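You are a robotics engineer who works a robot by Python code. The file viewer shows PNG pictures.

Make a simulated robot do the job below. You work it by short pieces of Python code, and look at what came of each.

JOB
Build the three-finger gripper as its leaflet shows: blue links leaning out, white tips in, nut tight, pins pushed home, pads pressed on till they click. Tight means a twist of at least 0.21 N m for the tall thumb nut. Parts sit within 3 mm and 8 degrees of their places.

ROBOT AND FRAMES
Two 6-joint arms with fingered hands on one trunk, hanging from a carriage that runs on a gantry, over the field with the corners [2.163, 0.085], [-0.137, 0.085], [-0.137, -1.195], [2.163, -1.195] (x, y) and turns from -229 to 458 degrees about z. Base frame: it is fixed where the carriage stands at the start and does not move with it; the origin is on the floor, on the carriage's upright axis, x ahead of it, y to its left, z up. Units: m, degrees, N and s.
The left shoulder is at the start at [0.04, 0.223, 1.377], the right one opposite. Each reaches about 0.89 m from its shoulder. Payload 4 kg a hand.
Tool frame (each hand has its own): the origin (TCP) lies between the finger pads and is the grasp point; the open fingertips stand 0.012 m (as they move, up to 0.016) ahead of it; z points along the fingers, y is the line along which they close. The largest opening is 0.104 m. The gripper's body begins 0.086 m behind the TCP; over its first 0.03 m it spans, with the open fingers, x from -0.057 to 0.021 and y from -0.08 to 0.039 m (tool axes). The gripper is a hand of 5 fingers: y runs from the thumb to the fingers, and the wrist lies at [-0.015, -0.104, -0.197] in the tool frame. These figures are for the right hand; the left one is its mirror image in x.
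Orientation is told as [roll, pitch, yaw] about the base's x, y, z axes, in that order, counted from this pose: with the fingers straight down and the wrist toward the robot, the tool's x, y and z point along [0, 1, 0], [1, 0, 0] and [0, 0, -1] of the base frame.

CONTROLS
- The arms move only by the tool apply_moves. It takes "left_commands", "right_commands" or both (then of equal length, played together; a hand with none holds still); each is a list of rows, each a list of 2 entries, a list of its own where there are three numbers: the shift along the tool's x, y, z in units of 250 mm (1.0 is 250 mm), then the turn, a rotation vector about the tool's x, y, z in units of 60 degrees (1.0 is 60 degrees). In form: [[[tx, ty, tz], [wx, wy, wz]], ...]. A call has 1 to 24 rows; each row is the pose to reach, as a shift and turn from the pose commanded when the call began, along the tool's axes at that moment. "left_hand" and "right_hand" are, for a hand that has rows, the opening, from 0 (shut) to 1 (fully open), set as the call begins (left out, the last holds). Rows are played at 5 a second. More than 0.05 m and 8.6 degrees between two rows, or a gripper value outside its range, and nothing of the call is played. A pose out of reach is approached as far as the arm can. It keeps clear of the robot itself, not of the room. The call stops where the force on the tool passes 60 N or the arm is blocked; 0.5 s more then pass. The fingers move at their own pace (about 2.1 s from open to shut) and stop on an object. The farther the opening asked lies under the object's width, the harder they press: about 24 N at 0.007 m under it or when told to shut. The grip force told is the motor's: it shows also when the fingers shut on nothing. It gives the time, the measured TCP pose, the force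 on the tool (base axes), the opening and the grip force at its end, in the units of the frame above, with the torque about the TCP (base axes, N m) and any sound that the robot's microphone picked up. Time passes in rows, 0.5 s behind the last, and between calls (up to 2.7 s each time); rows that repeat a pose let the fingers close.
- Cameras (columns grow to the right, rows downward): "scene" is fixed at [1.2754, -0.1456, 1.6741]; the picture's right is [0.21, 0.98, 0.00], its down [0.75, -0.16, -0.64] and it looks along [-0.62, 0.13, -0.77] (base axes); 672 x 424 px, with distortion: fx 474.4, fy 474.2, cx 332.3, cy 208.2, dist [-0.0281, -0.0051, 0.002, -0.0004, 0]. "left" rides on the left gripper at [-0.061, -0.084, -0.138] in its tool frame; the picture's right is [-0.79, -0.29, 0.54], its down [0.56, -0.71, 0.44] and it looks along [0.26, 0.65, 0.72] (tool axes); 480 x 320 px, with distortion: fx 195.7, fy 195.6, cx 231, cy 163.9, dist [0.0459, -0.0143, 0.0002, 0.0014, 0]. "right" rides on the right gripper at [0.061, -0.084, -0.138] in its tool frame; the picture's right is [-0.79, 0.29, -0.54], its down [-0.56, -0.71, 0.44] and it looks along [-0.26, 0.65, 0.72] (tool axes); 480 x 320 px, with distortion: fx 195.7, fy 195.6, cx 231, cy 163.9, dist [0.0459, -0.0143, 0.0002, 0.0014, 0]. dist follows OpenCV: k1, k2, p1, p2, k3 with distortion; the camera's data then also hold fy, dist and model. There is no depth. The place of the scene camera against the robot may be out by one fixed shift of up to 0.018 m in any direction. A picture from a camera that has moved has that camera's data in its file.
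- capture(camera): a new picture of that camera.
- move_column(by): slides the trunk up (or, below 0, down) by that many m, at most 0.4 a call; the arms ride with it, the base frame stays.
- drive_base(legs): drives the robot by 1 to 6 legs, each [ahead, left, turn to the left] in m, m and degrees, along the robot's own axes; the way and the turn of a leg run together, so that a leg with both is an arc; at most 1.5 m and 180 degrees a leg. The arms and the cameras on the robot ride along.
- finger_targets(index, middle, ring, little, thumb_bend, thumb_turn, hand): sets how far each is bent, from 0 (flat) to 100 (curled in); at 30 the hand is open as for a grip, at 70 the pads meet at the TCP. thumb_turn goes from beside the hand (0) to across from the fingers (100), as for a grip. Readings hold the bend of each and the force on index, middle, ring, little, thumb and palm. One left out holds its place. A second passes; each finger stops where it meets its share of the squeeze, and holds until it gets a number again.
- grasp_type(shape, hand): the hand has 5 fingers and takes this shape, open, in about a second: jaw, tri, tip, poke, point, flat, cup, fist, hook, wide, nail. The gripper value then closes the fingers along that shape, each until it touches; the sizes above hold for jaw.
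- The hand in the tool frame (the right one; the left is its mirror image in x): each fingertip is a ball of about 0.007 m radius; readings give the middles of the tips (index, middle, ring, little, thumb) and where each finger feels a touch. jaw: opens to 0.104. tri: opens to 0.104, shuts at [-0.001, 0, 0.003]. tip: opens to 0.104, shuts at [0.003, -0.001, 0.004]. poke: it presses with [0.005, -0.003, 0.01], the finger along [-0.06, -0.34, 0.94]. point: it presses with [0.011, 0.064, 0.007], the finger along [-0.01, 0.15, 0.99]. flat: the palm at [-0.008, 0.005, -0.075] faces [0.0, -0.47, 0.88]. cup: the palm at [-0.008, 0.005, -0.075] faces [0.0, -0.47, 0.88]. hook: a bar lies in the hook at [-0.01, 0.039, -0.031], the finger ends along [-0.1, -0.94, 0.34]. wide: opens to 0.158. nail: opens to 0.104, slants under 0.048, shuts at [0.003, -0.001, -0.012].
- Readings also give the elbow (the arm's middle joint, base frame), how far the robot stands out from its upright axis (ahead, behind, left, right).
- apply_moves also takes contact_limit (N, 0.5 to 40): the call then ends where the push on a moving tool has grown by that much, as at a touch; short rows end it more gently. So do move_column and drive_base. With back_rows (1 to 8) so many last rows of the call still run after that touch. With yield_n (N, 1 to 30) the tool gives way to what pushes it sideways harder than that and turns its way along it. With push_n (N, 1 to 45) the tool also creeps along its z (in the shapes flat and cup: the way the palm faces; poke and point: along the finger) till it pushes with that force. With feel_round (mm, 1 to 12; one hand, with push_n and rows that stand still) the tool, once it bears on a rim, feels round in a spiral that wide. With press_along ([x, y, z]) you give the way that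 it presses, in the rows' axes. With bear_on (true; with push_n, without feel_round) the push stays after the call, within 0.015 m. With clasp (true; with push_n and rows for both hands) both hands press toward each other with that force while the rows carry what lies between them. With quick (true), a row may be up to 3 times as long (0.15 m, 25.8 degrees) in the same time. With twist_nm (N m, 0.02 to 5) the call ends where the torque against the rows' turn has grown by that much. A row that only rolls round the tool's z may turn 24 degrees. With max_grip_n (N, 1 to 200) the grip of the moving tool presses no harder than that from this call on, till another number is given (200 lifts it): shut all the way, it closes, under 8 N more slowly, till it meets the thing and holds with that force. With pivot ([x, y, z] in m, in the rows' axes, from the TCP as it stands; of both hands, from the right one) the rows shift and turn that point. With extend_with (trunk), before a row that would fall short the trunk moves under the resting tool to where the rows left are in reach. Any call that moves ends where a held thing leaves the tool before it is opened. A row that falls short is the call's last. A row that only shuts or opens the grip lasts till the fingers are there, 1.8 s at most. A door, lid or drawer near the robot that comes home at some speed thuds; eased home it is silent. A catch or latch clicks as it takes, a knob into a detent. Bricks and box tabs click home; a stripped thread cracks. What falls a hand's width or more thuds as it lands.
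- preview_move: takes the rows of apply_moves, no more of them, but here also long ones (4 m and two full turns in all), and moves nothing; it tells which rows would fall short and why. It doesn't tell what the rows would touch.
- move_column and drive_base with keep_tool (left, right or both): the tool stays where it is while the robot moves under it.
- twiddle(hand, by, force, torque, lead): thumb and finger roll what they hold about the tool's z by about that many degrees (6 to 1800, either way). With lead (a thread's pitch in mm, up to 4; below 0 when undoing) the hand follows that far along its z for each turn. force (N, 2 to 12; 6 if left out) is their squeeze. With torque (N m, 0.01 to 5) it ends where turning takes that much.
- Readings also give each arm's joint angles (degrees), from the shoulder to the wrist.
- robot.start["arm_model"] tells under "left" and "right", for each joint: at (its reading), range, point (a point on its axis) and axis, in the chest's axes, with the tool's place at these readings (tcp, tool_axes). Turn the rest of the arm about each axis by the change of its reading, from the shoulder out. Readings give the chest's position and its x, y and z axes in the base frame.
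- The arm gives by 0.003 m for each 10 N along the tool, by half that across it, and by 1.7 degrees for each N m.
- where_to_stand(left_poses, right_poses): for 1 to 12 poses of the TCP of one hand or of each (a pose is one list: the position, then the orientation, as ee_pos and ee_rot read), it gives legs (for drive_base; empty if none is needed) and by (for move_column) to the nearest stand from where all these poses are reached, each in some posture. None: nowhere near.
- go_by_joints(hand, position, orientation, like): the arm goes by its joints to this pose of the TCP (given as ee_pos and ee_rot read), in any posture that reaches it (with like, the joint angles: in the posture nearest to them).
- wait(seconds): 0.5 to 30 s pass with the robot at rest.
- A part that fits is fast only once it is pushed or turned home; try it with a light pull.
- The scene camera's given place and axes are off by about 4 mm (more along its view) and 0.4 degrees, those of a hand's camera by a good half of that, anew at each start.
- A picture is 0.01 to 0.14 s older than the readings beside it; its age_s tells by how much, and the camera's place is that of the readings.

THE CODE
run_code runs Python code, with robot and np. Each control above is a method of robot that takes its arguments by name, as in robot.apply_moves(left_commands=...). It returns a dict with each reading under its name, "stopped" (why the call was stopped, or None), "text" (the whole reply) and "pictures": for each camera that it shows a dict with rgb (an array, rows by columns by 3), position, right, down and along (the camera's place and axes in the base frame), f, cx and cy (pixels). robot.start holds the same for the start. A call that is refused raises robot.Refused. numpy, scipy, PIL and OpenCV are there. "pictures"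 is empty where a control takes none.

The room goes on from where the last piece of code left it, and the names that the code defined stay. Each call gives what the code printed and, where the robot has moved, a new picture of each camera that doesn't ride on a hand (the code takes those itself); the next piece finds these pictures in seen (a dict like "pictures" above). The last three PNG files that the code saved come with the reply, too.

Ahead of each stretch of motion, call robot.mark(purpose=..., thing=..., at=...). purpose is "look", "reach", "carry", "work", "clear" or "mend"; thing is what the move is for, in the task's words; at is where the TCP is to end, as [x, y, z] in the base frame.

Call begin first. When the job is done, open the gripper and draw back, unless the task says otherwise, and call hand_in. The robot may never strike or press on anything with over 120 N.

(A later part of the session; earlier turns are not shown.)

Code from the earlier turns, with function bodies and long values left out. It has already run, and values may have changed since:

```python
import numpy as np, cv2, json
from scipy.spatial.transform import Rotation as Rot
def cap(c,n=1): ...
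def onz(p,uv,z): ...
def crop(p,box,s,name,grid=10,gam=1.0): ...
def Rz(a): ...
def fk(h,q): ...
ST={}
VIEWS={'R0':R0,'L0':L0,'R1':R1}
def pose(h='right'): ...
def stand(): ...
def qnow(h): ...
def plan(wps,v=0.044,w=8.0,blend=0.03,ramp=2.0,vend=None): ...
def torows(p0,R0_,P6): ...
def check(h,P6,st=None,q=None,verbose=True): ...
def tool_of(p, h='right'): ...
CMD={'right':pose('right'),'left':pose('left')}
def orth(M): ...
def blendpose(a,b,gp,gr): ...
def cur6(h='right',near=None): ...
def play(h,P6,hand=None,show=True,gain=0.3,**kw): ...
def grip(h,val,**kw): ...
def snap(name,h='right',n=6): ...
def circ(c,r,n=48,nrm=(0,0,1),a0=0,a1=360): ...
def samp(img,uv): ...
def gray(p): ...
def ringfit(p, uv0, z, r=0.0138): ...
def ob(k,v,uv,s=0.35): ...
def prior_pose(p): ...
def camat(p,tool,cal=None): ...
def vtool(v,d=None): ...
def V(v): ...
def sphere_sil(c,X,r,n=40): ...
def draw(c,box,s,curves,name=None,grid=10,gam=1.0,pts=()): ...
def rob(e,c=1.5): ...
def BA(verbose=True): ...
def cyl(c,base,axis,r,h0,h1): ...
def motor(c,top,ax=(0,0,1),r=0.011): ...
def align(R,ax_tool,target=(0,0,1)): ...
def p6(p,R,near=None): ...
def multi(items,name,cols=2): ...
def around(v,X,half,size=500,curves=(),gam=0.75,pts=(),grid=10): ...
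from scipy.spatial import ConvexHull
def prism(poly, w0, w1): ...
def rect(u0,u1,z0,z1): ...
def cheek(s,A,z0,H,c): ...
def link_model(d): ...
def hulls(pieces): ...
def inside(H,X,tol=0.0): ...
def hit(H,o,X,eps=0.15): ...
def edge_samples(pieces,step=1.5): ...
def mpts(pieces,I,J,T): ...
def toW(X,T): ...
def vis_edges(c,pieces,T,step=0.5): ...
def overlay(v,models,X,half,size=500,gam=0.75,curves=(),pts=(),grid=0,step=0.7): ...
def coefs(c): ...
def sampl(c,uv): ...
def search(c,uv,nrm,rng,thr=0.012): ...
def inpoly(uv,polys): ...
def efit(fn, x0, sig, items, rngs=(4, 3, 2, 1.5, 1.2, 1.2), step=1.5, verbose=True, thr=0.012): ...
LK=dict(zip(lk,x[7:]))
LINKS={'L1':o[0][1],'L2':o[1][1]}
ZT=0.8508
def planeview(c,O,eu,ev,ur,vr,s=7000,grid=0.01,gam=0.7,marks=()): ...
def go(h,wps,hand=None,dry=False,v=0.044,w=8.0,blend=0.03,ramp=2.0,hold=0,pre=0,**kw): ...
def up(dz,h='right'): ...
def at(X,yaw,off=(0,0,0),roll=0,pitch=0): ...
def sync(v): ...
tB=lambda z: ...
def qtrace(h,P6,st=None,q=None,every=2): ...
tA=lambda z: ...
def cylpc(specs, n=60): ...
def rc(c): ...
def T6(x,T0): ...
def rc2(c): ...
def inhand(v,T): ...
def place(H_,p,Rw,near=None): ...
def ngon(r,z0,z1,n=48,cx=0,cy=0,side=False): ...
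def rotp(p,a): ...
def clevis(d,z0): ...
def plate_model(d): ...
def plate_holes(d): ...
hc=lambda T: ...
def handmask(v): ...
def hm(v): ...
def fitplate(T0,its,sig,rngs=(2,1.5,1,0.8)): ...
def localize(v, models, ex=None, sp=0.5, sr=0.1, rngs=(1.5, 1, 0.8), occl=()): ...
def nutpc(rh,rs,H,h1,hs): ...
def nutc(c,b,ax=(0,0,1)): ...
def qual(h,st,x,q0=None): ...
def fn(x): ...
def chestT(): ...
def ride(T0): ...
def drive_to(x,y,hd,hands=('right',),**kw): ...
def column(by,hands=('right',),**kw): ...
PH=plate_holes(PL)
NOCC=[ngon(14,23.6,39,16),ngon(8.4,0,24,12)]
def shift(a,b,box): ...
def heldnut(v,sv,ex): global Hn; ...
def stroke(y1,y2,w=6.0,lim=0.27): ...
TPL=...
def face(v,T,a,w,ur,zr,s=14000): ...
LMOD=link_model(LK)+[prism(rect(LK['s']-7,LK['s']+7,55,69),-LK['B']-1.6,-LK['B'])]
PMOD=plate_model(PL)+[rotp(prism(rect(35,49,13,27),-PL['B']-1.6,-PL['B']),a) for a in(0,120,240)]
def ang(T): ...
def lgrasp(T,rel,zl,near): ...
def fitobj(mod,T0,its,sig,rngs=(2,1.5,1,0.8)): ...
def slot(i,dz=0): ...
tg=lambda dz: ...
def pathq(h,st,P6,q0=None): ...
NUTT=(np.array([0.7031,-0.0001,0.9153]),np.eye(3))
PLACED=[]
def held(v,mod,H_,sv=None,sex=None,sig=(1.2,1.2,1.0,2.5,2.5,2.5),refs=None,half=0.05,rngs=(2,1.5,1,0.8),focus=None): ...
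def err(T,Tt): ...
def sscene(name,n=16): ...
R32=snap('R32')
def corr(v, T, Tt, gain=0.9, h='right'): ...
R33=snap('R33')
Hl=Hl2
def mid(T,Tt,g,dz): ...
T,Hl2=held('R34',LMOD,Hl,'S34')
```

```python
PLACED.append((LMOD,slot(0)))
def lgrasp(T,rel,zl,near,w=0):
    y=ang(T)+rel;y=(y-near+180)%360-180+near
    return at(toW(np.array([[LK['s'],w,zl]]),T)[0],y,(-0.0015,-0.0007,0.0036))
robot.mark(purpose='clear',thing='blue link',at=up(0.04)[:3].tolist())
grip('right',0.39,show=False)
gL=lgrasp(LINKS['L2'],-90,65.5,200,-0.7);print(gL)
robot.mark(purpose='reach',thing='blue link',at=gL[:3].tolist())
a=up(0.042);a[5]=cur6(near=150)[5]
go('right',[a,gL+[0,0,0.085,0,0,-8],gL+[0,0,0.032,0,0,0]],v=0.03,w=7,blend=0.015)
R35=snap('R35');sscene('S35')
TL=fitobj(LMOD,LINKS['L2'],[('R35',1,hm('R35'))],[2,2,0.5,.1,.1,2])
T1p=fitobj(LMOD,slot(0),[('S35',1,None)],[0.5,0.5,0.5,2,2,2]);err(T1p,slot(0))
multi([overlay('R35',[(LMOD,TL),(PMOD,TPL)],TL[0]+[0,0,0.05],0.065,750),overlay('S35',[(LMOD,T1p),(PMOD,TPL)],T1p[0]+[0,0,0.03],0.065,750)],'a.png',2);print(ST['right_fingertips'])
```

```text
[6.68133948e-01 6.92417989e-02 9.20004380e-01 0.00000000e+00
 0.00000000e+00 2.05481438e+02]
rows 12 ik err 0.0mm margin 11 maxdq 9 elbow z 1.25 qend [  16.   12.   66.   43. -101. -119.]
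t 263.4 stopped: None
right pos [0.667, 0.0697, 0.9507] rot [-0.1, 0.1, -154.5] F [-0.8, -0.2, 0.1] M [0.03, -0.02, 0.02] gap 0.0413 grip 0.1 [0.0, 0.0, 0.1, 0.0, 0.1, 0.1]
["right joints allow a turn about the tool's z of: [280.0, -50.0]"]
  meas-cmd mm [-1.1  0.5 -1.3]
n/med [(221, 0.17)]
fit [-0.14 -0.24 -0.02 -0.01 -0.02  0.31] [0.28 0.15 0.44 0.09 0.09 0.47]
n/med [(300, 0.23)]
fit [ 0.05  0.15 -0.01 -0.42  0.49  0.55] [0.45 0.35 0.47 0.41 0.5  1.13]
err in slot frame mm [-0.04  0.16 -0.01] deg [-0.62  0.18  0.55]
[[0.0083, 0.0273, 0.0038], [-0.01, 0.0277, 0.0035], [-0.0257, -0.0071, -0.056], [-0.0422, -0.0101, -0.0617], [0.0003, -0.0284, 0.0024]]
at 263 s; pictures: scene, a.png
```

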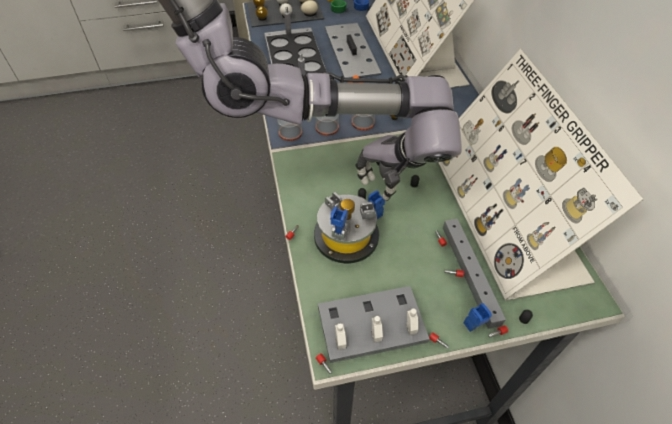

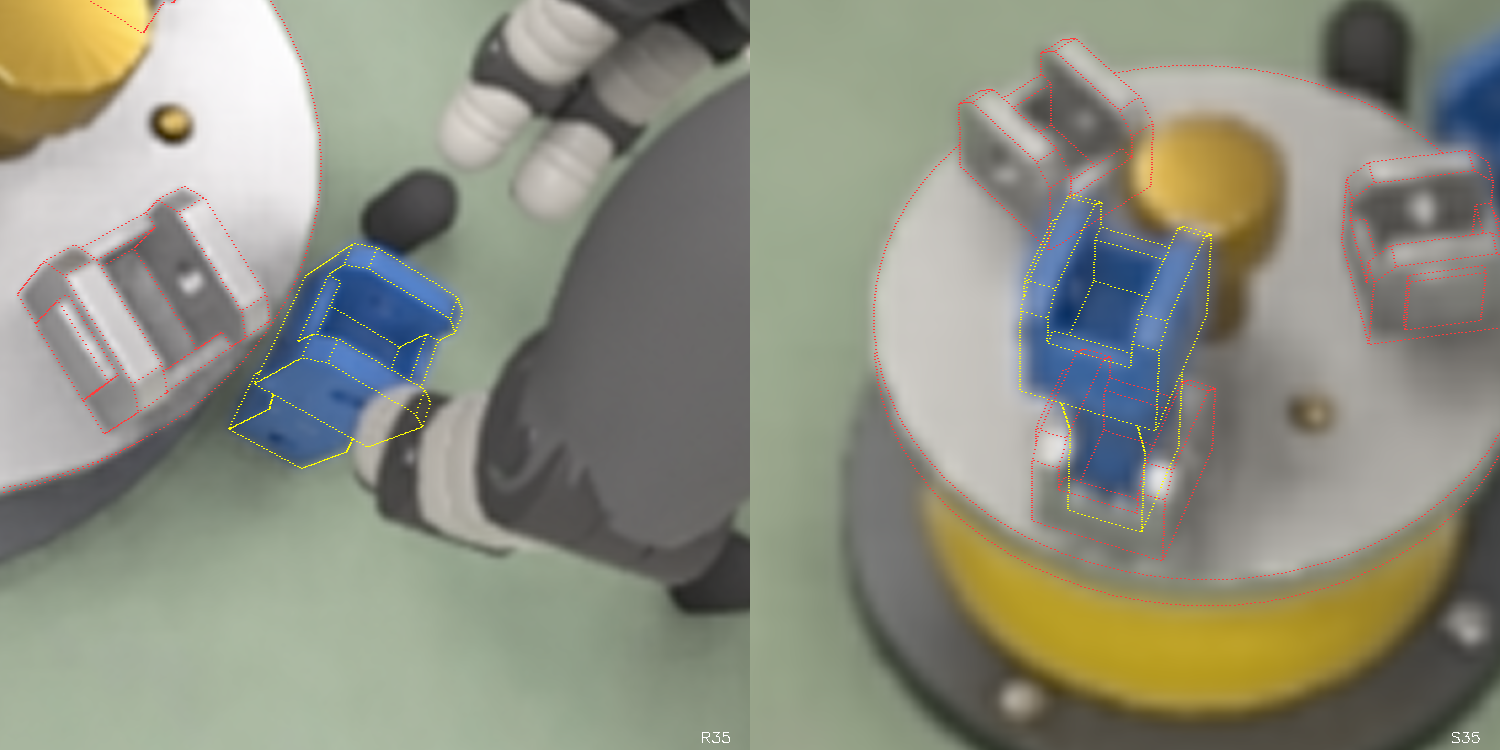

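```python
CMD['right']=blendpose(CMD['right'],vtool('R35'),0.6,0.6)
gL=lgrasp(TL,-90,65.5,200,-0.7)
go('right',[gL],v=0.013,show=False)
grip('right',0,max_grip_n=14);print(ST['right_fingertips'])
R36=snap('R36')
TL1=fitobj(LMOD,TL,[('R36',1,hm('R36'))],[2,2,0.5,2,2,2]);Hl=inhand('R36',TL1);print(Hl[0])
robot.mark(purpose='carry',thing='blue link',at=place(Hl,*slot(2),near=118)[:3].tolist())
tg=lambda dz:place(Hl,*slot(2,dz),near=118)
a=up(0.103);a[5]=cur6(near=205)[5]
go('right',[a,tg(0.036),tg(0.026)],v=0.03,w=7,blend=0.012);print(ST['right_fingertips'])
R37=snap('R37');sscene('S37')
T,Hl2=held('R37',LMOD,Hl,'S37');err(T,slot(2));print(Hl2[0])
```

```text
rows 5 ik err 0.1mm margin 15 maxdq 3 elbow z 1.25 qend [  19.   10.   55.   41.  -95. -124.]
t 266.4 stopped: None
right pos [0.668, 0.0692, 0.9212] rot [0.0, 0.1, -154.1] F [-0.5, 0.0, 0.0] M [-0.02, 0.01, -0.02] gap 0.0214 grip 10.0 [4.1, 4.4, 0.0, 0.0, 8.7, 0.0]
["right joints allow a turn about the tool's z of: [280.0, -50.0]"]
  meas-cmd mm [-0.   0.1  0.9]
[[0.0076, 0.0171, 0.0044], [-0.0104, 0.0179, 0.0039], [-0.026, -0.0073, -0.0614], [-0.0418, -0.0101, -0.0651], [0.0011, -0.0185, 0.0026]]
n/med [(138, 0.09)]
fit [ 0.9  -0.15 -0.08  0.18 -1.14 -2.05] [0.32 0.23 0.47 0.23 0.26 0.61]
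[-0.00933795 -0.00200682  0.06996388]
rows 18 ik err 0.0mm margin 5 maxdq 8 elbow z 1.24 qend [-30.  15. 119.  29. -54. -28.]
t 270.6 stopped: None
right pos [0.6565, -0.0243, 1.014] rot [-0.4, -1.2, 119.6] F [0.9, 0.0, 0.0] M [-0.03, -0.01, 0.03] gap 0.0217 grip 9.3 [3.8, 4.2, 0.0, 0.0, 7.9, 0.0]
["right joints allow a turn about the tool's z of: [50.0, -90.0]"]
  meas-cmd mm [ 0.  -0.3  0.8]
[[0.0076, 0.0171, 0.0044], [-0.0097, 0.0179, 0.0026], [-0.0271, -0.0051, -0.0664], [-0.0436, -0.0072, -0.0707], [-0.0006, -0.0192, 0.002]]
n/med [(503, 0.21), (22, 0.18)]
R37 tool shift mm/deg [-0.11 -0.28  0.01 -0.02  0.01 -0.03] sd [0.21 0.23 0.39 0.09 0.09 0.09]
n/med [(144, 0.14), (270, 0.18)]
fit [ 1.39  0.4   0.16  0.55 -0.27 -1.02] [0.26 0.25 0.32 0.25 0.27 0.5 ]
err in slot frame mm [-1.32 -0.16 26.85] deg [-0.45  0.48 -1.02]
[-0.01074765 -0.00234607  0.06980863]
at 271 s; pictures: scene, a.png
```

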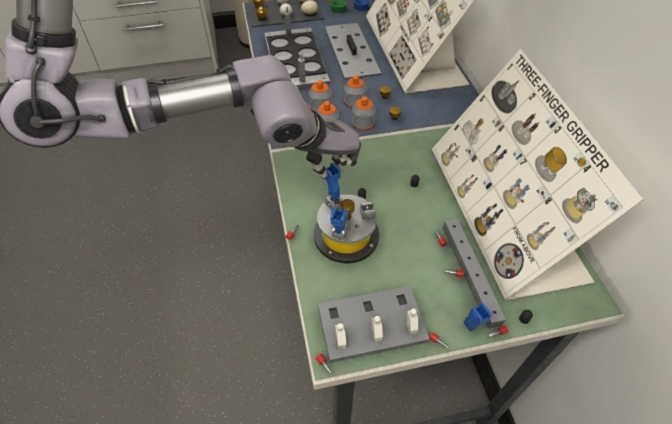

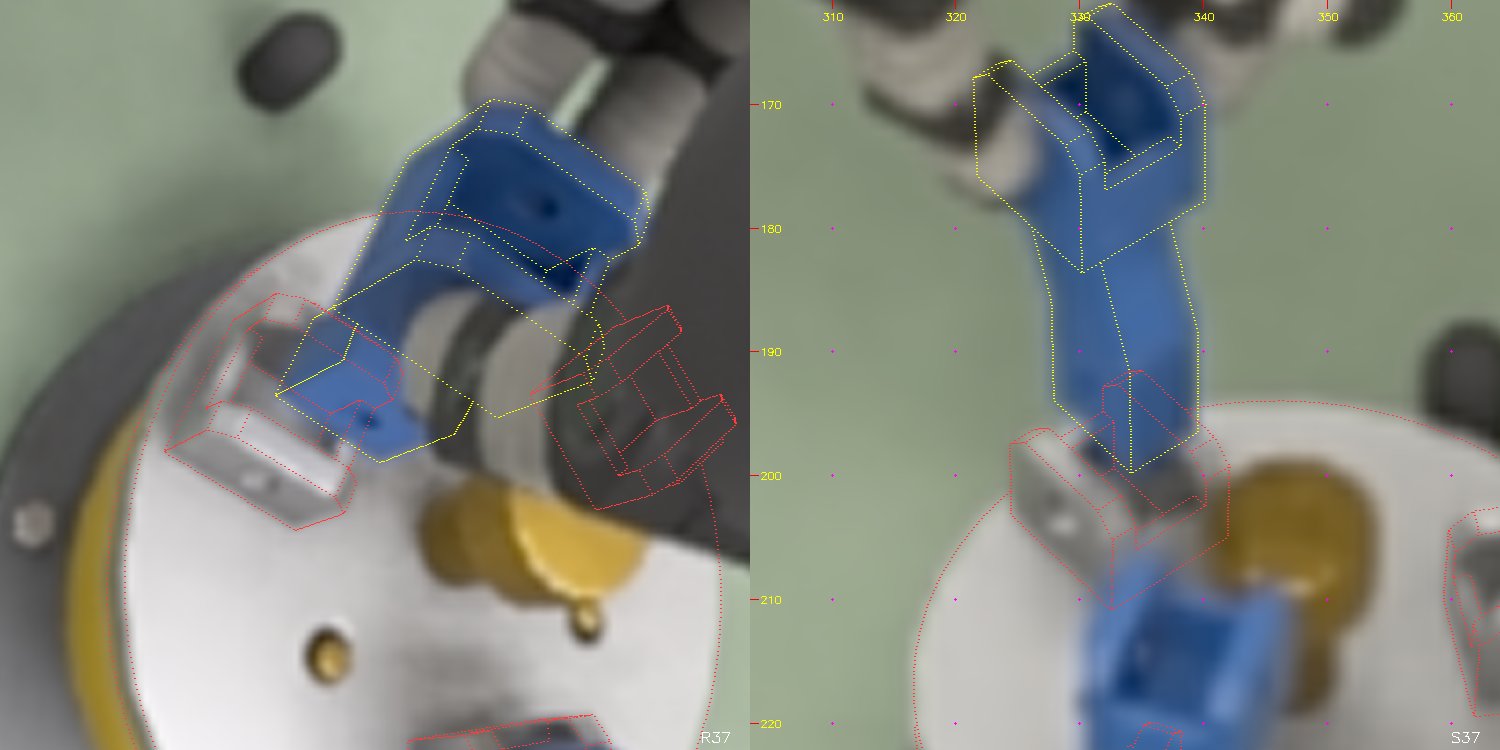

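```python
Hl=Hl2;CMD['right']=vtool('R37')
r=go('right',[corr('R37',T,mid(T,slot(2),0.8,0.023)),corr('R37',T,mid(T,slot(2),0.8,-0.005))],v=0.003,w=1.5,ramp=0,blend=0.0005,contact_limit=3.5)
R38=snap('R38');sscene('S38')
T,Hl2=held('R38',LMOD,Hl,'S38');err(T,slot(2));print(Hl2[0],ST['right_fingertips'])
```

```text
rows 11 ik err 0.0mm margin 25 maxdq 1 elbow z 1.26 qend [-28.  13. 113.  31. -51. -32.]
t 273.4 stopped: stopped in row 11 (right hand): the force on the tool changed by as much as was asked; the commanded pose now lies on the row's line, as far along as the tool got
right pos [0.656, -0.0235, 0.9875] rot [-0.2, -0.8, 120.4] F [-0.4, -1.4, 1.0] M [-0.01, -0.01, 0.07] gap 0.0224 grip 11.6 [5.8, 5.1, 0.0, 0.0, 10.6, 0.0]
["right joints allow a turn about the tool's z of: [60.0, -100.0]", "stopped in row 11 (right hand): the force on the tool changed by as much as was asked; the commanded pose now lies on the row's line, as far along as the tool got"]
n/med [(445, 0.21), (17, 0.31)]
R38 tool shift mm/deg [-0.44  0.02  0.01 -0.    0.02 -0.02] sd [0.19 0.21 0.37 0.1  0.09 0.09]
n/med [(135, 0.18), (256, 0.21)]
fit [-0.12  0.01  0.2  -0.23  0.15 -0.94] [0.35 0.37 0.35 0.36 0.35 0.52]
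err in slot frame mm [-0.44  0.01 -0.21] deg [ 0.05 -0.06 -1.16]
[-0.01064694 -0.00227629  0.0696064 ] [[0.007, 0.0173, 0.0034], [-0.0097, 0.0179, 0.0026], [-0.0271, -0.0051, -0.0664], [-0.0436, -0.0072, -0.0707], [0.0001, -0.0175, 0.0032]]
at 273 s; pictures: scene, a.png
```

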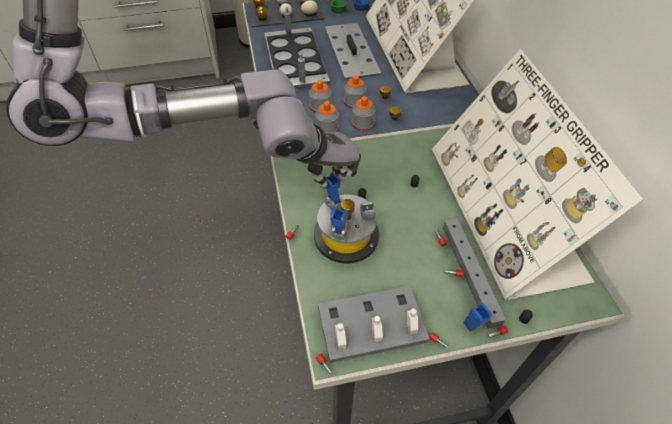

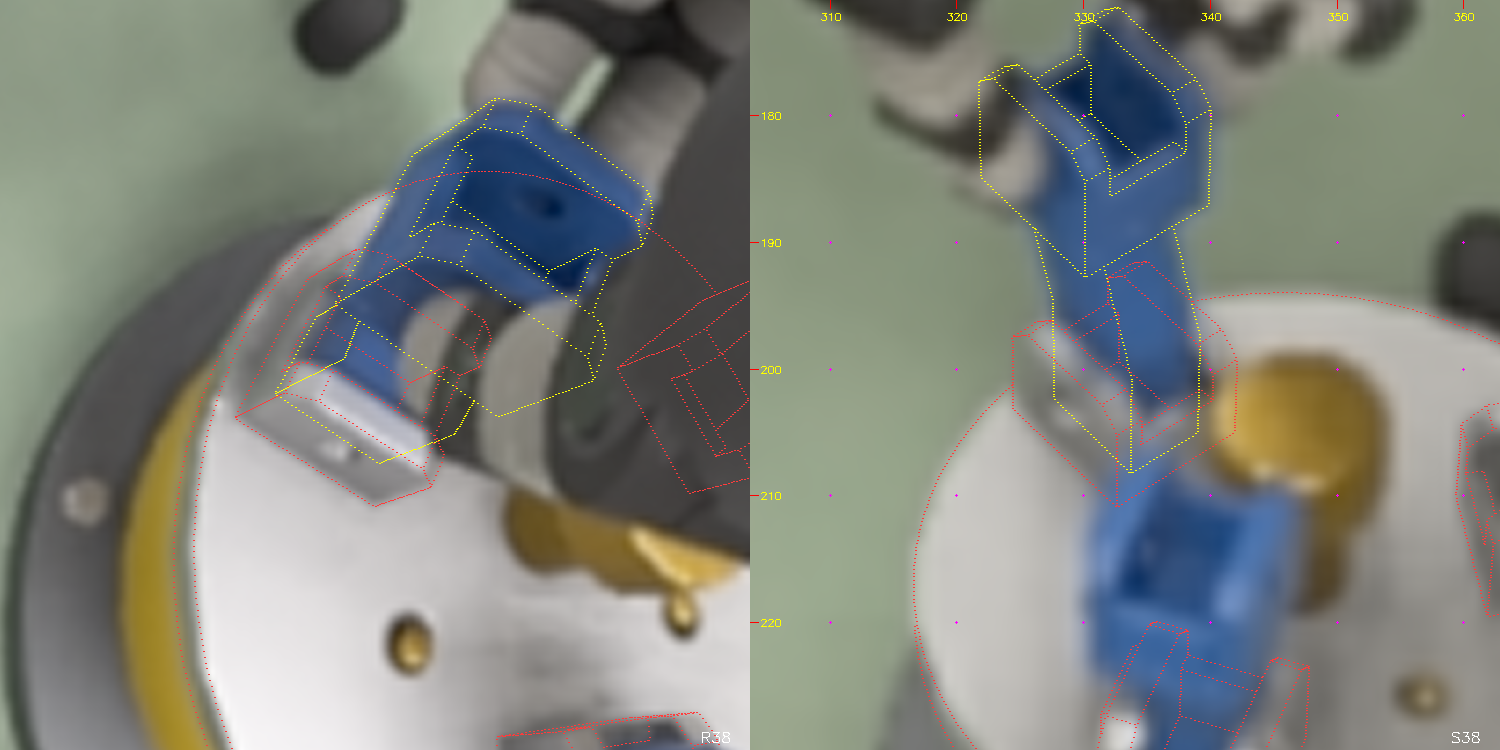

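```python
PLACED.append((LMOD,slot(2)))
robot.mark(purpose='clear',thing='blue link',at=up(0.04)[:3].tolist())
grip('right',0.39,show=False)
go('right',[up(0.04)],show=False)
gL=lgrasp(LINKS['L3'],90,65.5,100,-0.7);print(gL)
robot.mark(purpose='reach',thing='blue link',at=gL[:3].tolist())
drive_to(0.46,-0.275,90.5)
go('right',[gL+[-0.03,-0.015,0.10,0,0,0],gL+[0,0,0.06,0,0,0],gL+[0,0,0.032,0,0,0]],v=0.04,w=7,blend=0.03)
R39=snap('R39',n=10);sscene('S39')
TL=fitobj(LMOD,LINKS['L3'],[('R39',1,hm('R39'))],[2,2,0.5,.1,.1,2])
T2p=fitobj(LMOD,slot(2),[('S39',1,None)],[0.5,0.5,0.5,2,2,2]);err(T2p,slot(2))
multi([overlay('R39',[(LMOD,TL)],TL[0]+[0,0,0.05],0.065,750),overlay('S39',[(LMOD,T2p),(PMOD,TPL)],T2p[0]+[0,0,0.03],0.065,750)],'a.png',2);print(ST['right_fingertips'])
crop(R39,(0,0,480,320),3,'c.png',grid=20)
```

```text
rows 3 ik err 0.1mm margin 22 maxdq 4 elbow z 1.26 qend [-30.  16. 122.  30. -56. -26.]
[  0.95537129   0.17769349   0.9199       0.           0.
 105.47494669]
t 277.4 stopped: None
right pos [0.7326, 0.0309, 1.0257] rot [-0.2, -0.8, 120.4] F [-0.9, -0.4, 0.5] M [-0.01, 0.03, -0.03] gap 0.0413 grip 0.1 [0.0, 0.0, 0.0, 0.1, 0.0, 0.0]
stand [ 0.4601 -0.2759 90.4985  1.5677] [array([ 1. ,  0.6, -1.9])]
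rows 10 ik err 0.0mm margin 24 maxdq 11 elbow z 1.27 qend [  4.  32.  67.  57. -43. -40.]
t 279.8 stopped: None
right pos [0.9572, 0.1786, 0.9525] rot [-0.2, -0.3, 105.5] F [0.8, 0.9, 0.5] M [0.0, -0.04, 0.01] gap 0.0413 grip 0.0 [0.0, 0.1, 0.0, 0.1, 0.0, 0.0]
["right joints allow a turn about the tool's z of: [140.0, -40.0]"]
  meas-cmd mm [1.8 0.9 0.6]
n/med [(298, 0.17)]
fit [-1.1  -1.86  0.04 -0.    0.02  0.2 ] [0.15 0.25 0.44 0.09 0.09 0.5 ]
n/med [(159, 0.39)]
fit [ 0.01  0.01 -0.01  0.49  0.31  0.12] [0.49 0.45 0.49 0.68 1.03 1.75]
err in slot frame mm [-0.02 -0.   -0.01] deg [-0.58 -0.05  0.12]
[[0.0086, 0.0266, 0.0037], [-0.0094, 0.0262, 0.0027], [-0.0257, -0.0066, -0.0561], [-0.0424, -0.0098, -0.0623], [-0.0006, -0.0278, 0.0034]]
at 280 s; pictures: scene, a.png, c.png
```

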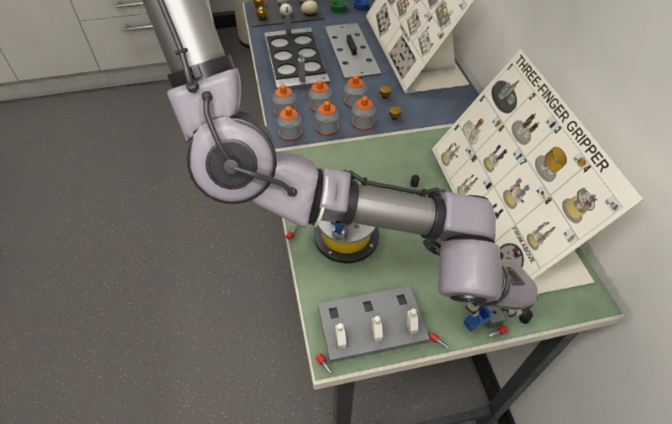

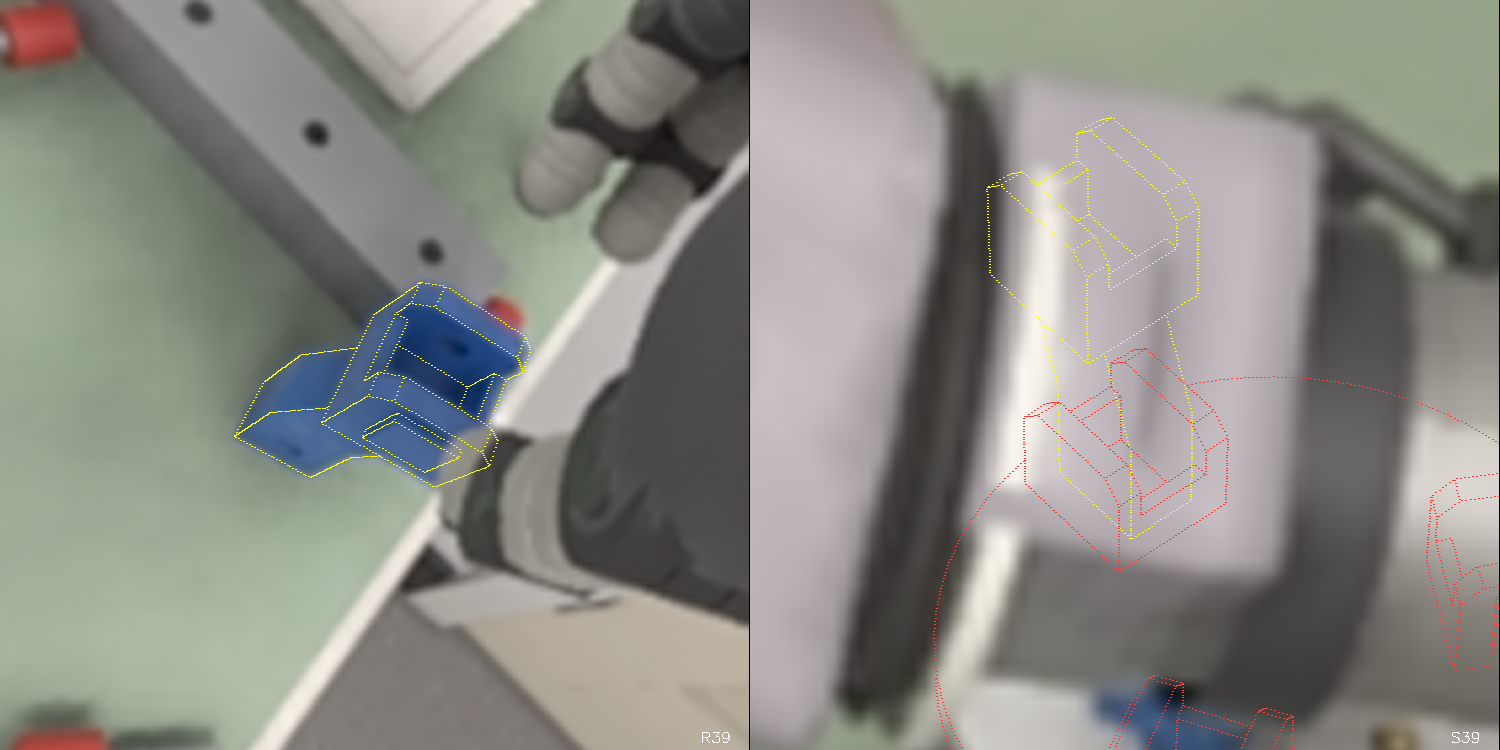

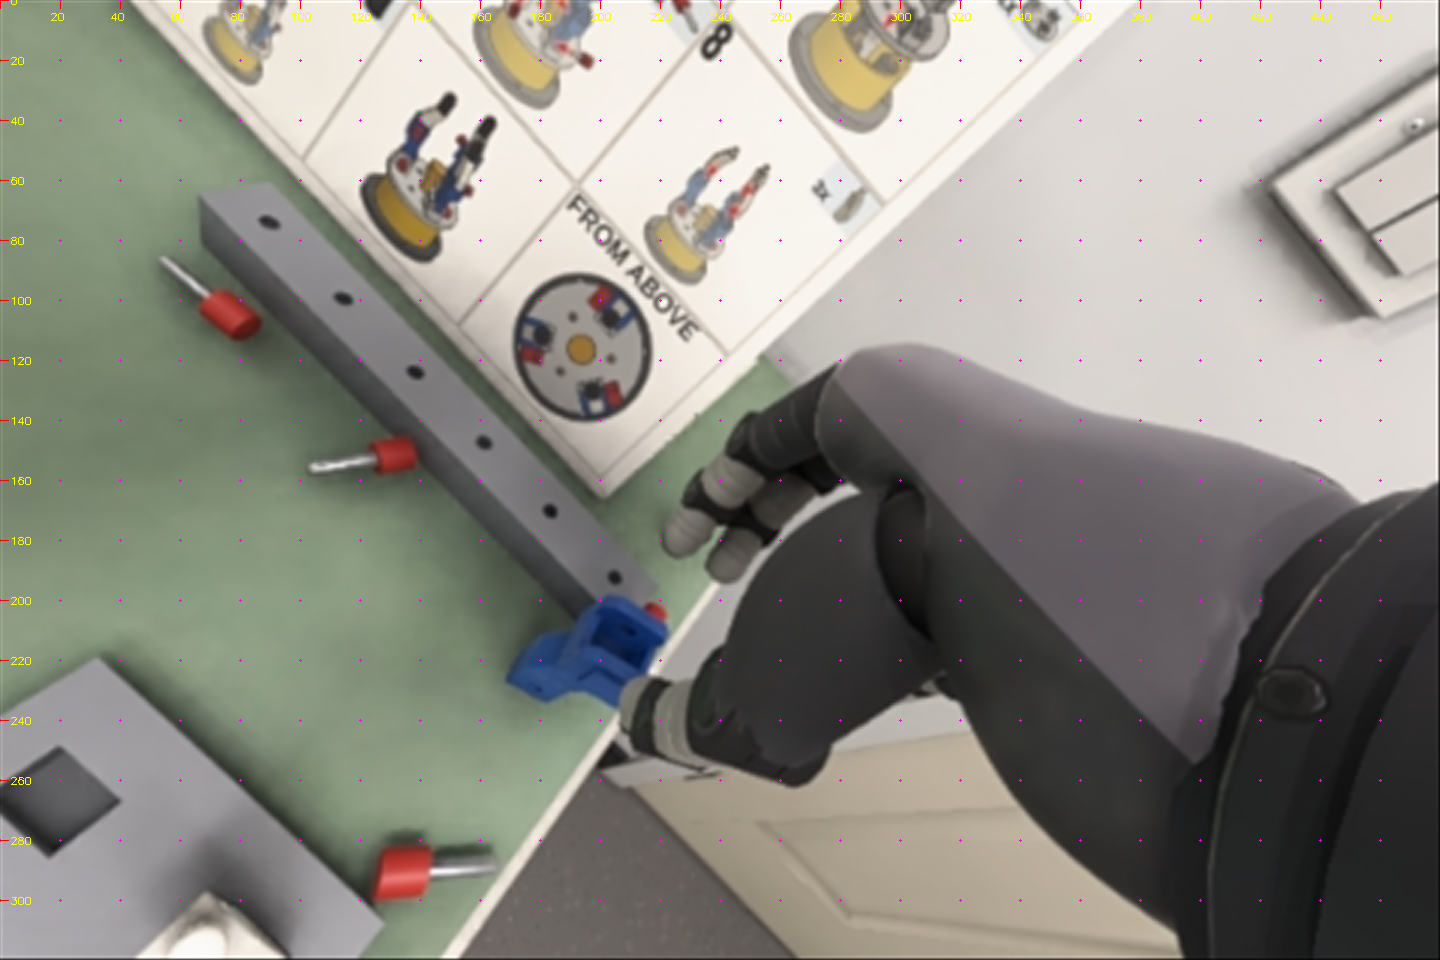

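```python
CMD['right']=blendpose(CMD['right'],vtool('R39'),0.7,0.6)
gL=lgrasp(TL,90,65.5,100,-0.7)
go('right',[gL],v=0.013,show=False)
grip('right',0,max_grip_n=14);print(ST['right_fingertips'])
R40=snap('R40')
TL1=fitobj(LMOD,TL,[('R40',1,hm('R40'))],[2,2,0.5,2,2,2]);Hl=inhand('R40',TL1);print(Hl[0])
robot.mark(purpose='carry',thing='blue link',at=place(Hl,*slot(1),near=177)[:3].tolist())
tg=lambda dz:place(Hl,*slot(1,dz),near=177)
a=up(0.07);a[5]=cur6(near=105)[5]
go('right',[a,tg(0.042)+[0.05,0.025,0,0,0,-14],tg(0.038),tg(0.026)],v=0.035,w=7,blend=0.03);print(ST['right_fingertips'])
R41=snap('R41');sscene('S41')
T,Hl2=held('R41',LMOD,Hl,'S41');err(T,slot(1));print(Hl2[0])
```

```text
rows 5 ik err 0.1mm margin 53 maxdq 3 elbow z 1.28 qend [  8.  30.  57.  61. -41. -49.]
t 282.4 stopped: None
right pos [0.9541, 0.1757, 0.9195] rot [0.0, 0.2, 105.6] F [-0.3, -0.4, 0.4] M [0.01, -0.04, 0.02] gap 0.0235 grip 13.7 [2.1, 2.2, 0.0, 0.1, 4.3, 0.0]
["right joints allow a turn about the tool's z of: [130.0, -20.0]"]
  meas-cmd mm [-0.  -0.1 -0.2]
[[0.0072, 0.0181, 0.0039], [-0.0098, 0.0177, 0.0042], [-0.0257, -0.0066, -0.0561], [-0.0424, -0.0098, -0.0623], [0.0006, -0.0204, 0.0036]]
n/med [(180, 0.16)]
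fit [ 0.02  0.42  0.03 -0.62  0.14 -0.57] [0.21 0.3  0.48 0.23 0.24 0.59]
[0.00626985 0.00026791 0.06864798]
rows 14 ik err 0.1mm margin 24 maxdq 9 elbow z 1.24 qend [-10.  17. 108.  54. -90. -80.]
t 285.7 stopped: None
right pos [0.705, 0.0476, 1.0121] rot [-0.5, -0.4, 177.8] F [-0.5, -0.4, -0.7] M [-0.02, 0.02, -0.02] gap 0.023 grip 13.9 [6.5, 5.9, 0.0, 0.0, 12.4, 0.0]
["right joints allow a turn about the tool's z of: [100.0, -30.0]"]
  meas-cmd mm [-0.6  0.2  0.1]
[[0.0068, 0.0182, 0.0038], [-0.0103, 0.0171, 0.0028], [-0.0264, -0.0048, -0.0663], [-0.0436, -0.0078, -0.0714], [-0.0009, -0.0187, 0.0036]]
n/med [(593, 0.22), (32, 0.09)]
R41 tool shift mm/deg [ 0.05  0.61  0.35  0.02  0.   -0.03] sd [0.2  0.18 0.34 0.09 0.09 0.09]
n/med [(179, 0.16), (266, 0.3)]
fit [-0.26  1.07 -0.12  0.72 -0.49  0.31] [0.34 0.27 0.64 0.26 0.24 0.59]
err in slot frame mm [ 2.18  1.09 26.15] deg [-0.41 -0.91  0.21]
[0.00520716 0.00056822 0.06878009]
at 286 s; pictures: scene, a.png
```

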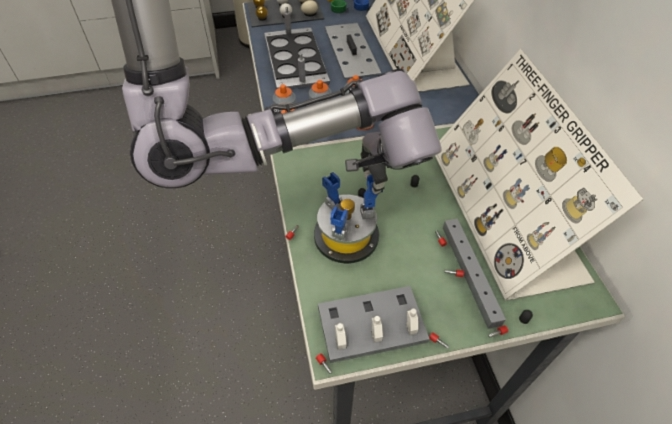

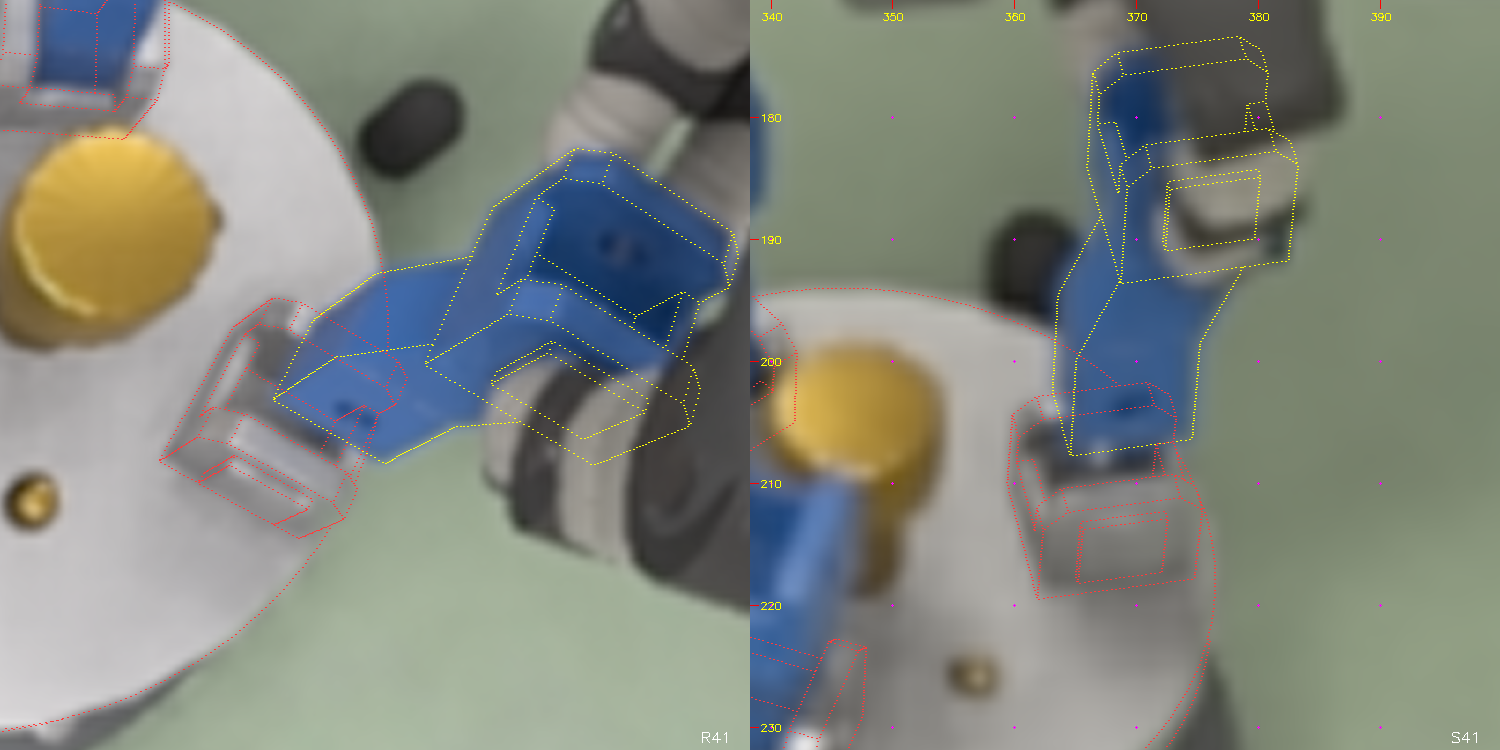

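```python
Hl=Hl2;CMD['right']=vtool('R41')
r=go('right',[corr('R41',T,mid(T,slot(1),0.8,0.023)),corr('R41',T,mid(T,slot(1),0.8,-0.005))],v=0.003,w=1.5,ramp=0,blend=0.0005,contact_limit=3.5)
R42=snap('R42');sscene('S42')
T,Hl2=held('R42',LMOD,Hl,'S42');err(T,slot(1));print(Hl2[0],ST['right_fingertips'])
```

```text
rows 11 ik err 0.0mm margin 25 maxdq 1 elbow z 1.24 qend [ -9.  15. 101.  53. -88. -84.]
t 288.5 stopped: stopped in row 11 (right hand): the force on the tool changed by as much as was asked; the commanded pose now lies on the row's line, as far along as the tool got
right pos [0.7065, 0.0467, 0.9839] rot [0.3, -0.6, 177.8] F [0.4, 0.5, 1.1] M [0.01, 0.01, -0.02] gap 0.0231 grip 13.8 [7.2, 6.2, 0.0, 0.1, 13.4, 0.1]
["right joints allow a turn about the tool's z of: [100.0, -40.0]", "stopped in row 11 (right hand): the force on the tool changed by as much as was asked; the commanded pose now lies on the row's line, as far along as the tool got"]
n/med [(581, 0.28), (22, 0.19)]
R42 tool shift mm/deg [-0.45  0.34  0.67 -0.01  0.03 -0.02] sd [0.17 0.15 0.32 0.09 0.1  0.09]
n/med [(159, 0.19), (225, 0.32)]
fit [-0.46 -0.14  0.1  -0.27  0.39 -0.07] [0.38 0.36 0.72 0.36 0.26 0.66]
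err in slot frame mm [ 0.01  0.56 -0.97] deg [0.14 0.11 0.1 ]
[0.00536541 0.0010249  0.06868862] [[0.0068, 0.0182, 0.0038], [-0.0103, 0.0171, 0.0028], [-0.0264, -0.0048, -0.0663], [-0.0436, -0.0078, -0.0714], [-0.0009, -0.0187, 0.0036]]
at 289 s; pictures: scene, a.png
```

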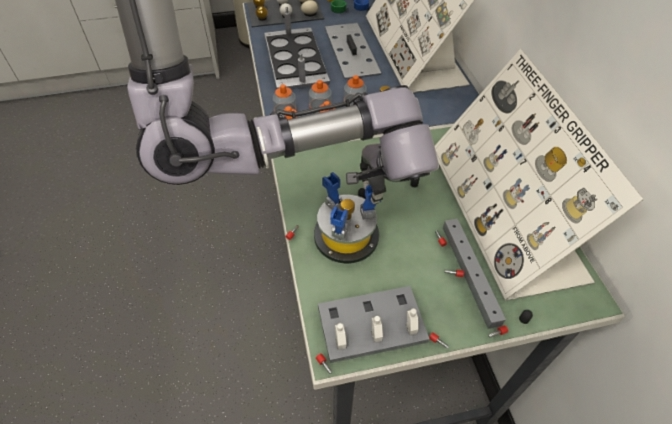

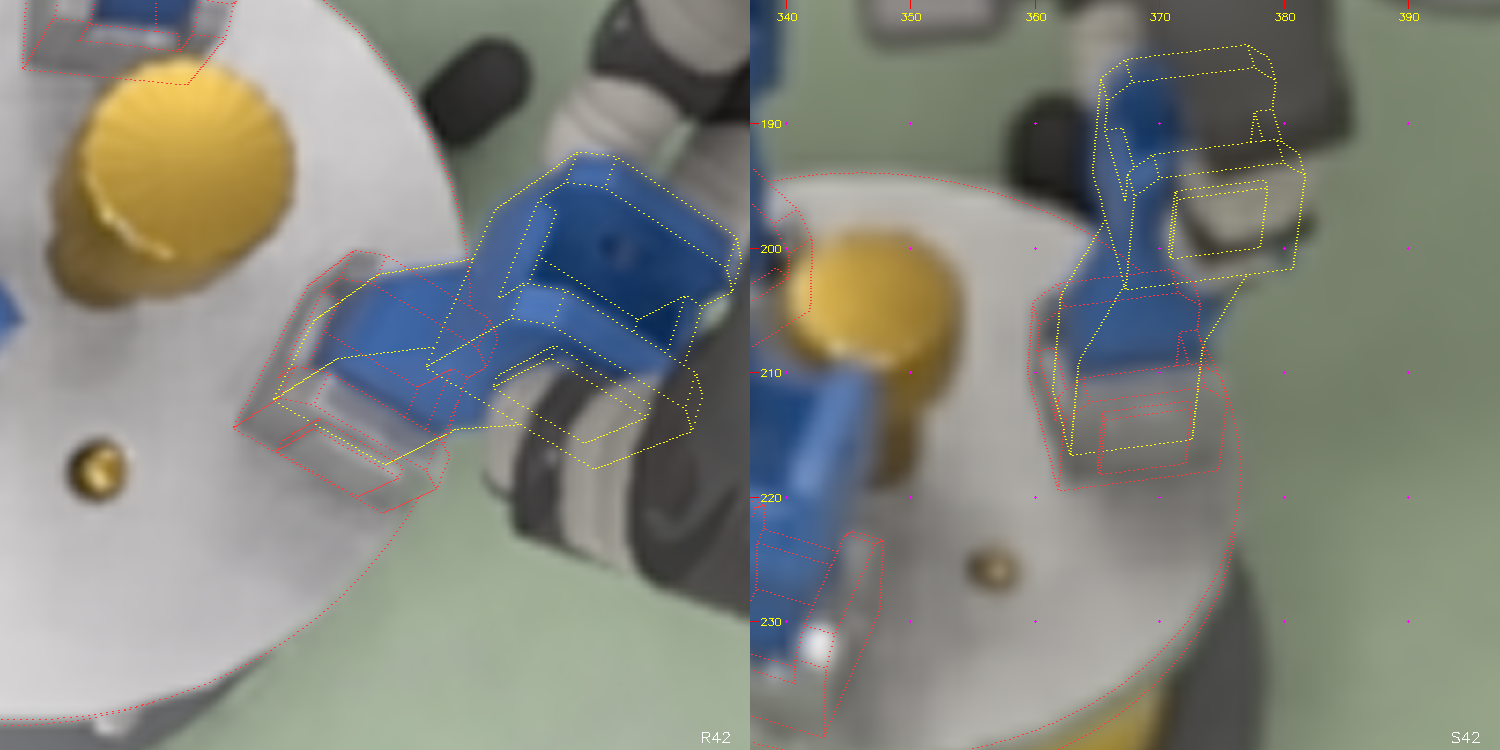

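```python
PLACED.append((LMOD,slot(1)))
class Stack:
    # segments (r0,r1,z0,z1) about local z, mm
    def __init__(s,segs,n=24,circles=None): s.segs=segs;s.n=n;s.circles=circles
    def hulls(s):
        t=np.arange(16)*np.pi/8;return [ConvexHull(np.vstack([np.c_[r*0.97*np.cos(t),r*0.97*np.sin(t),np.full(16,z)] for r,z in((r0,z0),(r1,z1))])).equations for r0,r1,z0,z1 in s.segs]
    def __call__(s,c,T):
        o=T[1].T@(c['position']-T[0])*1e3;X=[];D=[];az=np.arctan2(o[1],o[0]);dist=np.hypot(o[0],o[1])
        for k,(r0,r1,z0,z1) in enumerate(s.segs):
            al=np.arccos(np.clip((r0+(r1-r0)*(o[2]-z0)/(z1-z0))/dist,-1,1));f=(np.arange(12)+0.5)/12 if s.circles is None or s.circles[k][2] is None else (np.arange(s.circles[k][2])+0.5)/s.circles[k][2]
            for sg in(1,-1):
                e=np.array([np.cos(az+sg*al),np.sin(az+sg*al),0]);a=e*r0+[0,0,z0];b=e*r1+[0,0,z1]
                X.append(a+f[:,None]*(b-a));D.append(np.tile(b-a,(len(f),1)))
            for j,(r,z) in enumerate(((r0,z0),(r1,z1))):
                n=s.n if s.circles is None else s.circles[k][j]
                if n: t=az+np.arange(n)*2*np.pi/n;X.append(np.c_[r*np.cos(t),r*np.sin(t),np.full(n,z)]);D.append(np.c_[-np.sin(t),np.cos(t),0*t])
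        return np.vstack(X),np.vstack(D)
_efit=efit
def efit(fn,x0,sig,items,**kw):
    # add self-occlusion for Stack models through the exclusion callback
    last={}
    def fn2(x):
        last['o']=fn(x);return last['o']
    its=[]
    for oi,c,wt,ex in items:
        def mk(oi=oi,c=c,ex=ex):
            def f(X,uv):
                b=np.zeros(len(uv),bool) if ex is None else (ex(X,uv) if callable(ex) else inpoly(uv,ex))
                pc,T=last['o'][oi]
                if hasattr(pc,'hulls'): b=b|hit(pc.hulls(),T[1].T@(c['position']-T[0])*1e3,(X-T[0])@T[1]*1e3,eps=0.6)
                return b
            return f
        its.append((oi,c,wt,mk()))
    return _efit(fn2,x0,sig,its,**kw)
_vis=vis_edges
def vis_edges(c,pieces,T,step=0.5):
    if hasattr(pieces,'hulls'):
        s=Stack(pieces.segs,72,[(72 if a else 0,72 if b else 0,40) for a,b,_ in pieces.circles] if pieces.circles else None);X,D=s(c,T)
        return toW(X[~hit(s.hulls(),T[1].T@(c['position']-T[0])*1e3,X,0.6)],T)
    return _vis(c,pieces,T,step)
def pinmod(rh,Lh,rs,Ls,tp=3,rt=1.2): return Stack([(rh,rh,-Lh,0),(rs,rs,0,Ls-tp),(rs,rt,Ls-tp,Ls)],circles=[(28,28,12),(0,0,14),(0,8,2)])
def pinT(x,y,z,az,el):
    d=Rz(az)@np.array([np.cos(np.radians(el)),0,np.sin(np.radians(el))]);yv=Rz(az)@[0,1.,0];return np.array([x,y,z])/1e3,np.c_[np.cross(yv,d),yv,d]
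S0v=V('S0');PIN={}
for k,(hd,tp) in dict(p1=((289.5,234.7),(297.3,225)),p2=((320.3,358.5),(330.2,372.3)),p3=((433.5,337.3),(447.5,347)),p4=((502.3,329.5),(488.5,335.5)),p5=((459.5,272.6),(444.3,271)),p6=((441.8,241),(435.5,230.3))).items():
    a=onz(S0v,hd,ZT+0.007);b=onz(S0v,tp,ZT+0.006);az=np.degrees(np.arctan2(*(b-a)[1::-1]));j=a+Rz(az)@[0.008,0,0];PIN[k]=[j[0]*1e3,j[1]*1e3,857.8,az,0];print(k,np.round(PIN[k],1),np.linalg.norm(b-a).round(4))
vw=dict(p1=['S0','R0','R6','R4','R20','L0'],p2=['S0','R0'],p3=['S0','R39','R40'],p4=['S0'],p5=['S0','R39','R40','R20'],p6=['S0','R39','R40','R20'])
ks=['p1','p3','p5','p6']
def fn(x): m=pinmod(*x[:4]);return [(m,pinT(*x[4+5*i:9+5*i])) for i in range(4)]
x,sd=efit(fn,[7,17,2.5,25]+sum([PIN[k] for k in ks],[]),[1,2,0.5,2]+[2,2,1,6,5]*4,[(i,V(v),1,None) for i,k in enumerate(ks) for v in vw[k]],rngs=(3,2,1.5,1,0.8));print(x[:4].round(2),sd[:4].round(2),x[4:].reshape(4,5).round(1))
o=fn(x);PD=x[:4]
for i,k in enumerate(ks): PIN[k]=list(x[4+5*i:9+5*i])
multi([overlay(v,[o[i]],o[i][1][0]+o[i][1][1][:,2]*0.004,0.027,380) for i,v in((0,'S0'),(0,'R6'),(0,'R20'),(0,'R0'),(1,'S0'),(1,'R39'),(2,'R39'),(2,'R40'),(3,'R39'),(3,'R40'),(3,'R20'),(3,'S0'))],'a.png',4)
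```

```text
p1 [ 675.5 -111.   857.8  138.2    0. ] 0.0303
p2 [ 963.6 -101.3  857.8   23.9    0. ] 0.0295
p3 [966.4 106.9 857.8  39.9   0. ] 0.0289
p4 [973.8 221.8 857.8 -80.    0. ] 0.0295
p5 [ 839.7  190.5  857.8 -110.4    0. ] 0.0297
p6 [ 754.8  189.7  857.8 -174.4    0. ] 0.0298
n/med [(80, 0.3), (99, 0.28), (93, 0.38), (71, 0.12), (69, 0.39), (89, 0.29), (75, 0.25), (89, 0.34), (73, 0.27), (91, 0.2), (70, 0.25), (64, 0.28), (74, 0.28), (73, 0.47), (73, 0.15), (87, 0.31), (89, 0.32)]
[ 6.4  14.    1.08 23.34] [0.06 0.13 0.06 0.23] [[ 676.6 -111.7  858.2  134.9    4.8]
 [ 964.4  105.   857.5   38.4    7.4]
 [ 839.1  190.5  857.1 -113.7   -4.4]
 [ 755.8  188.6  857.5 -174.2    1.1]]
at 289 s; pictures: a.png
```

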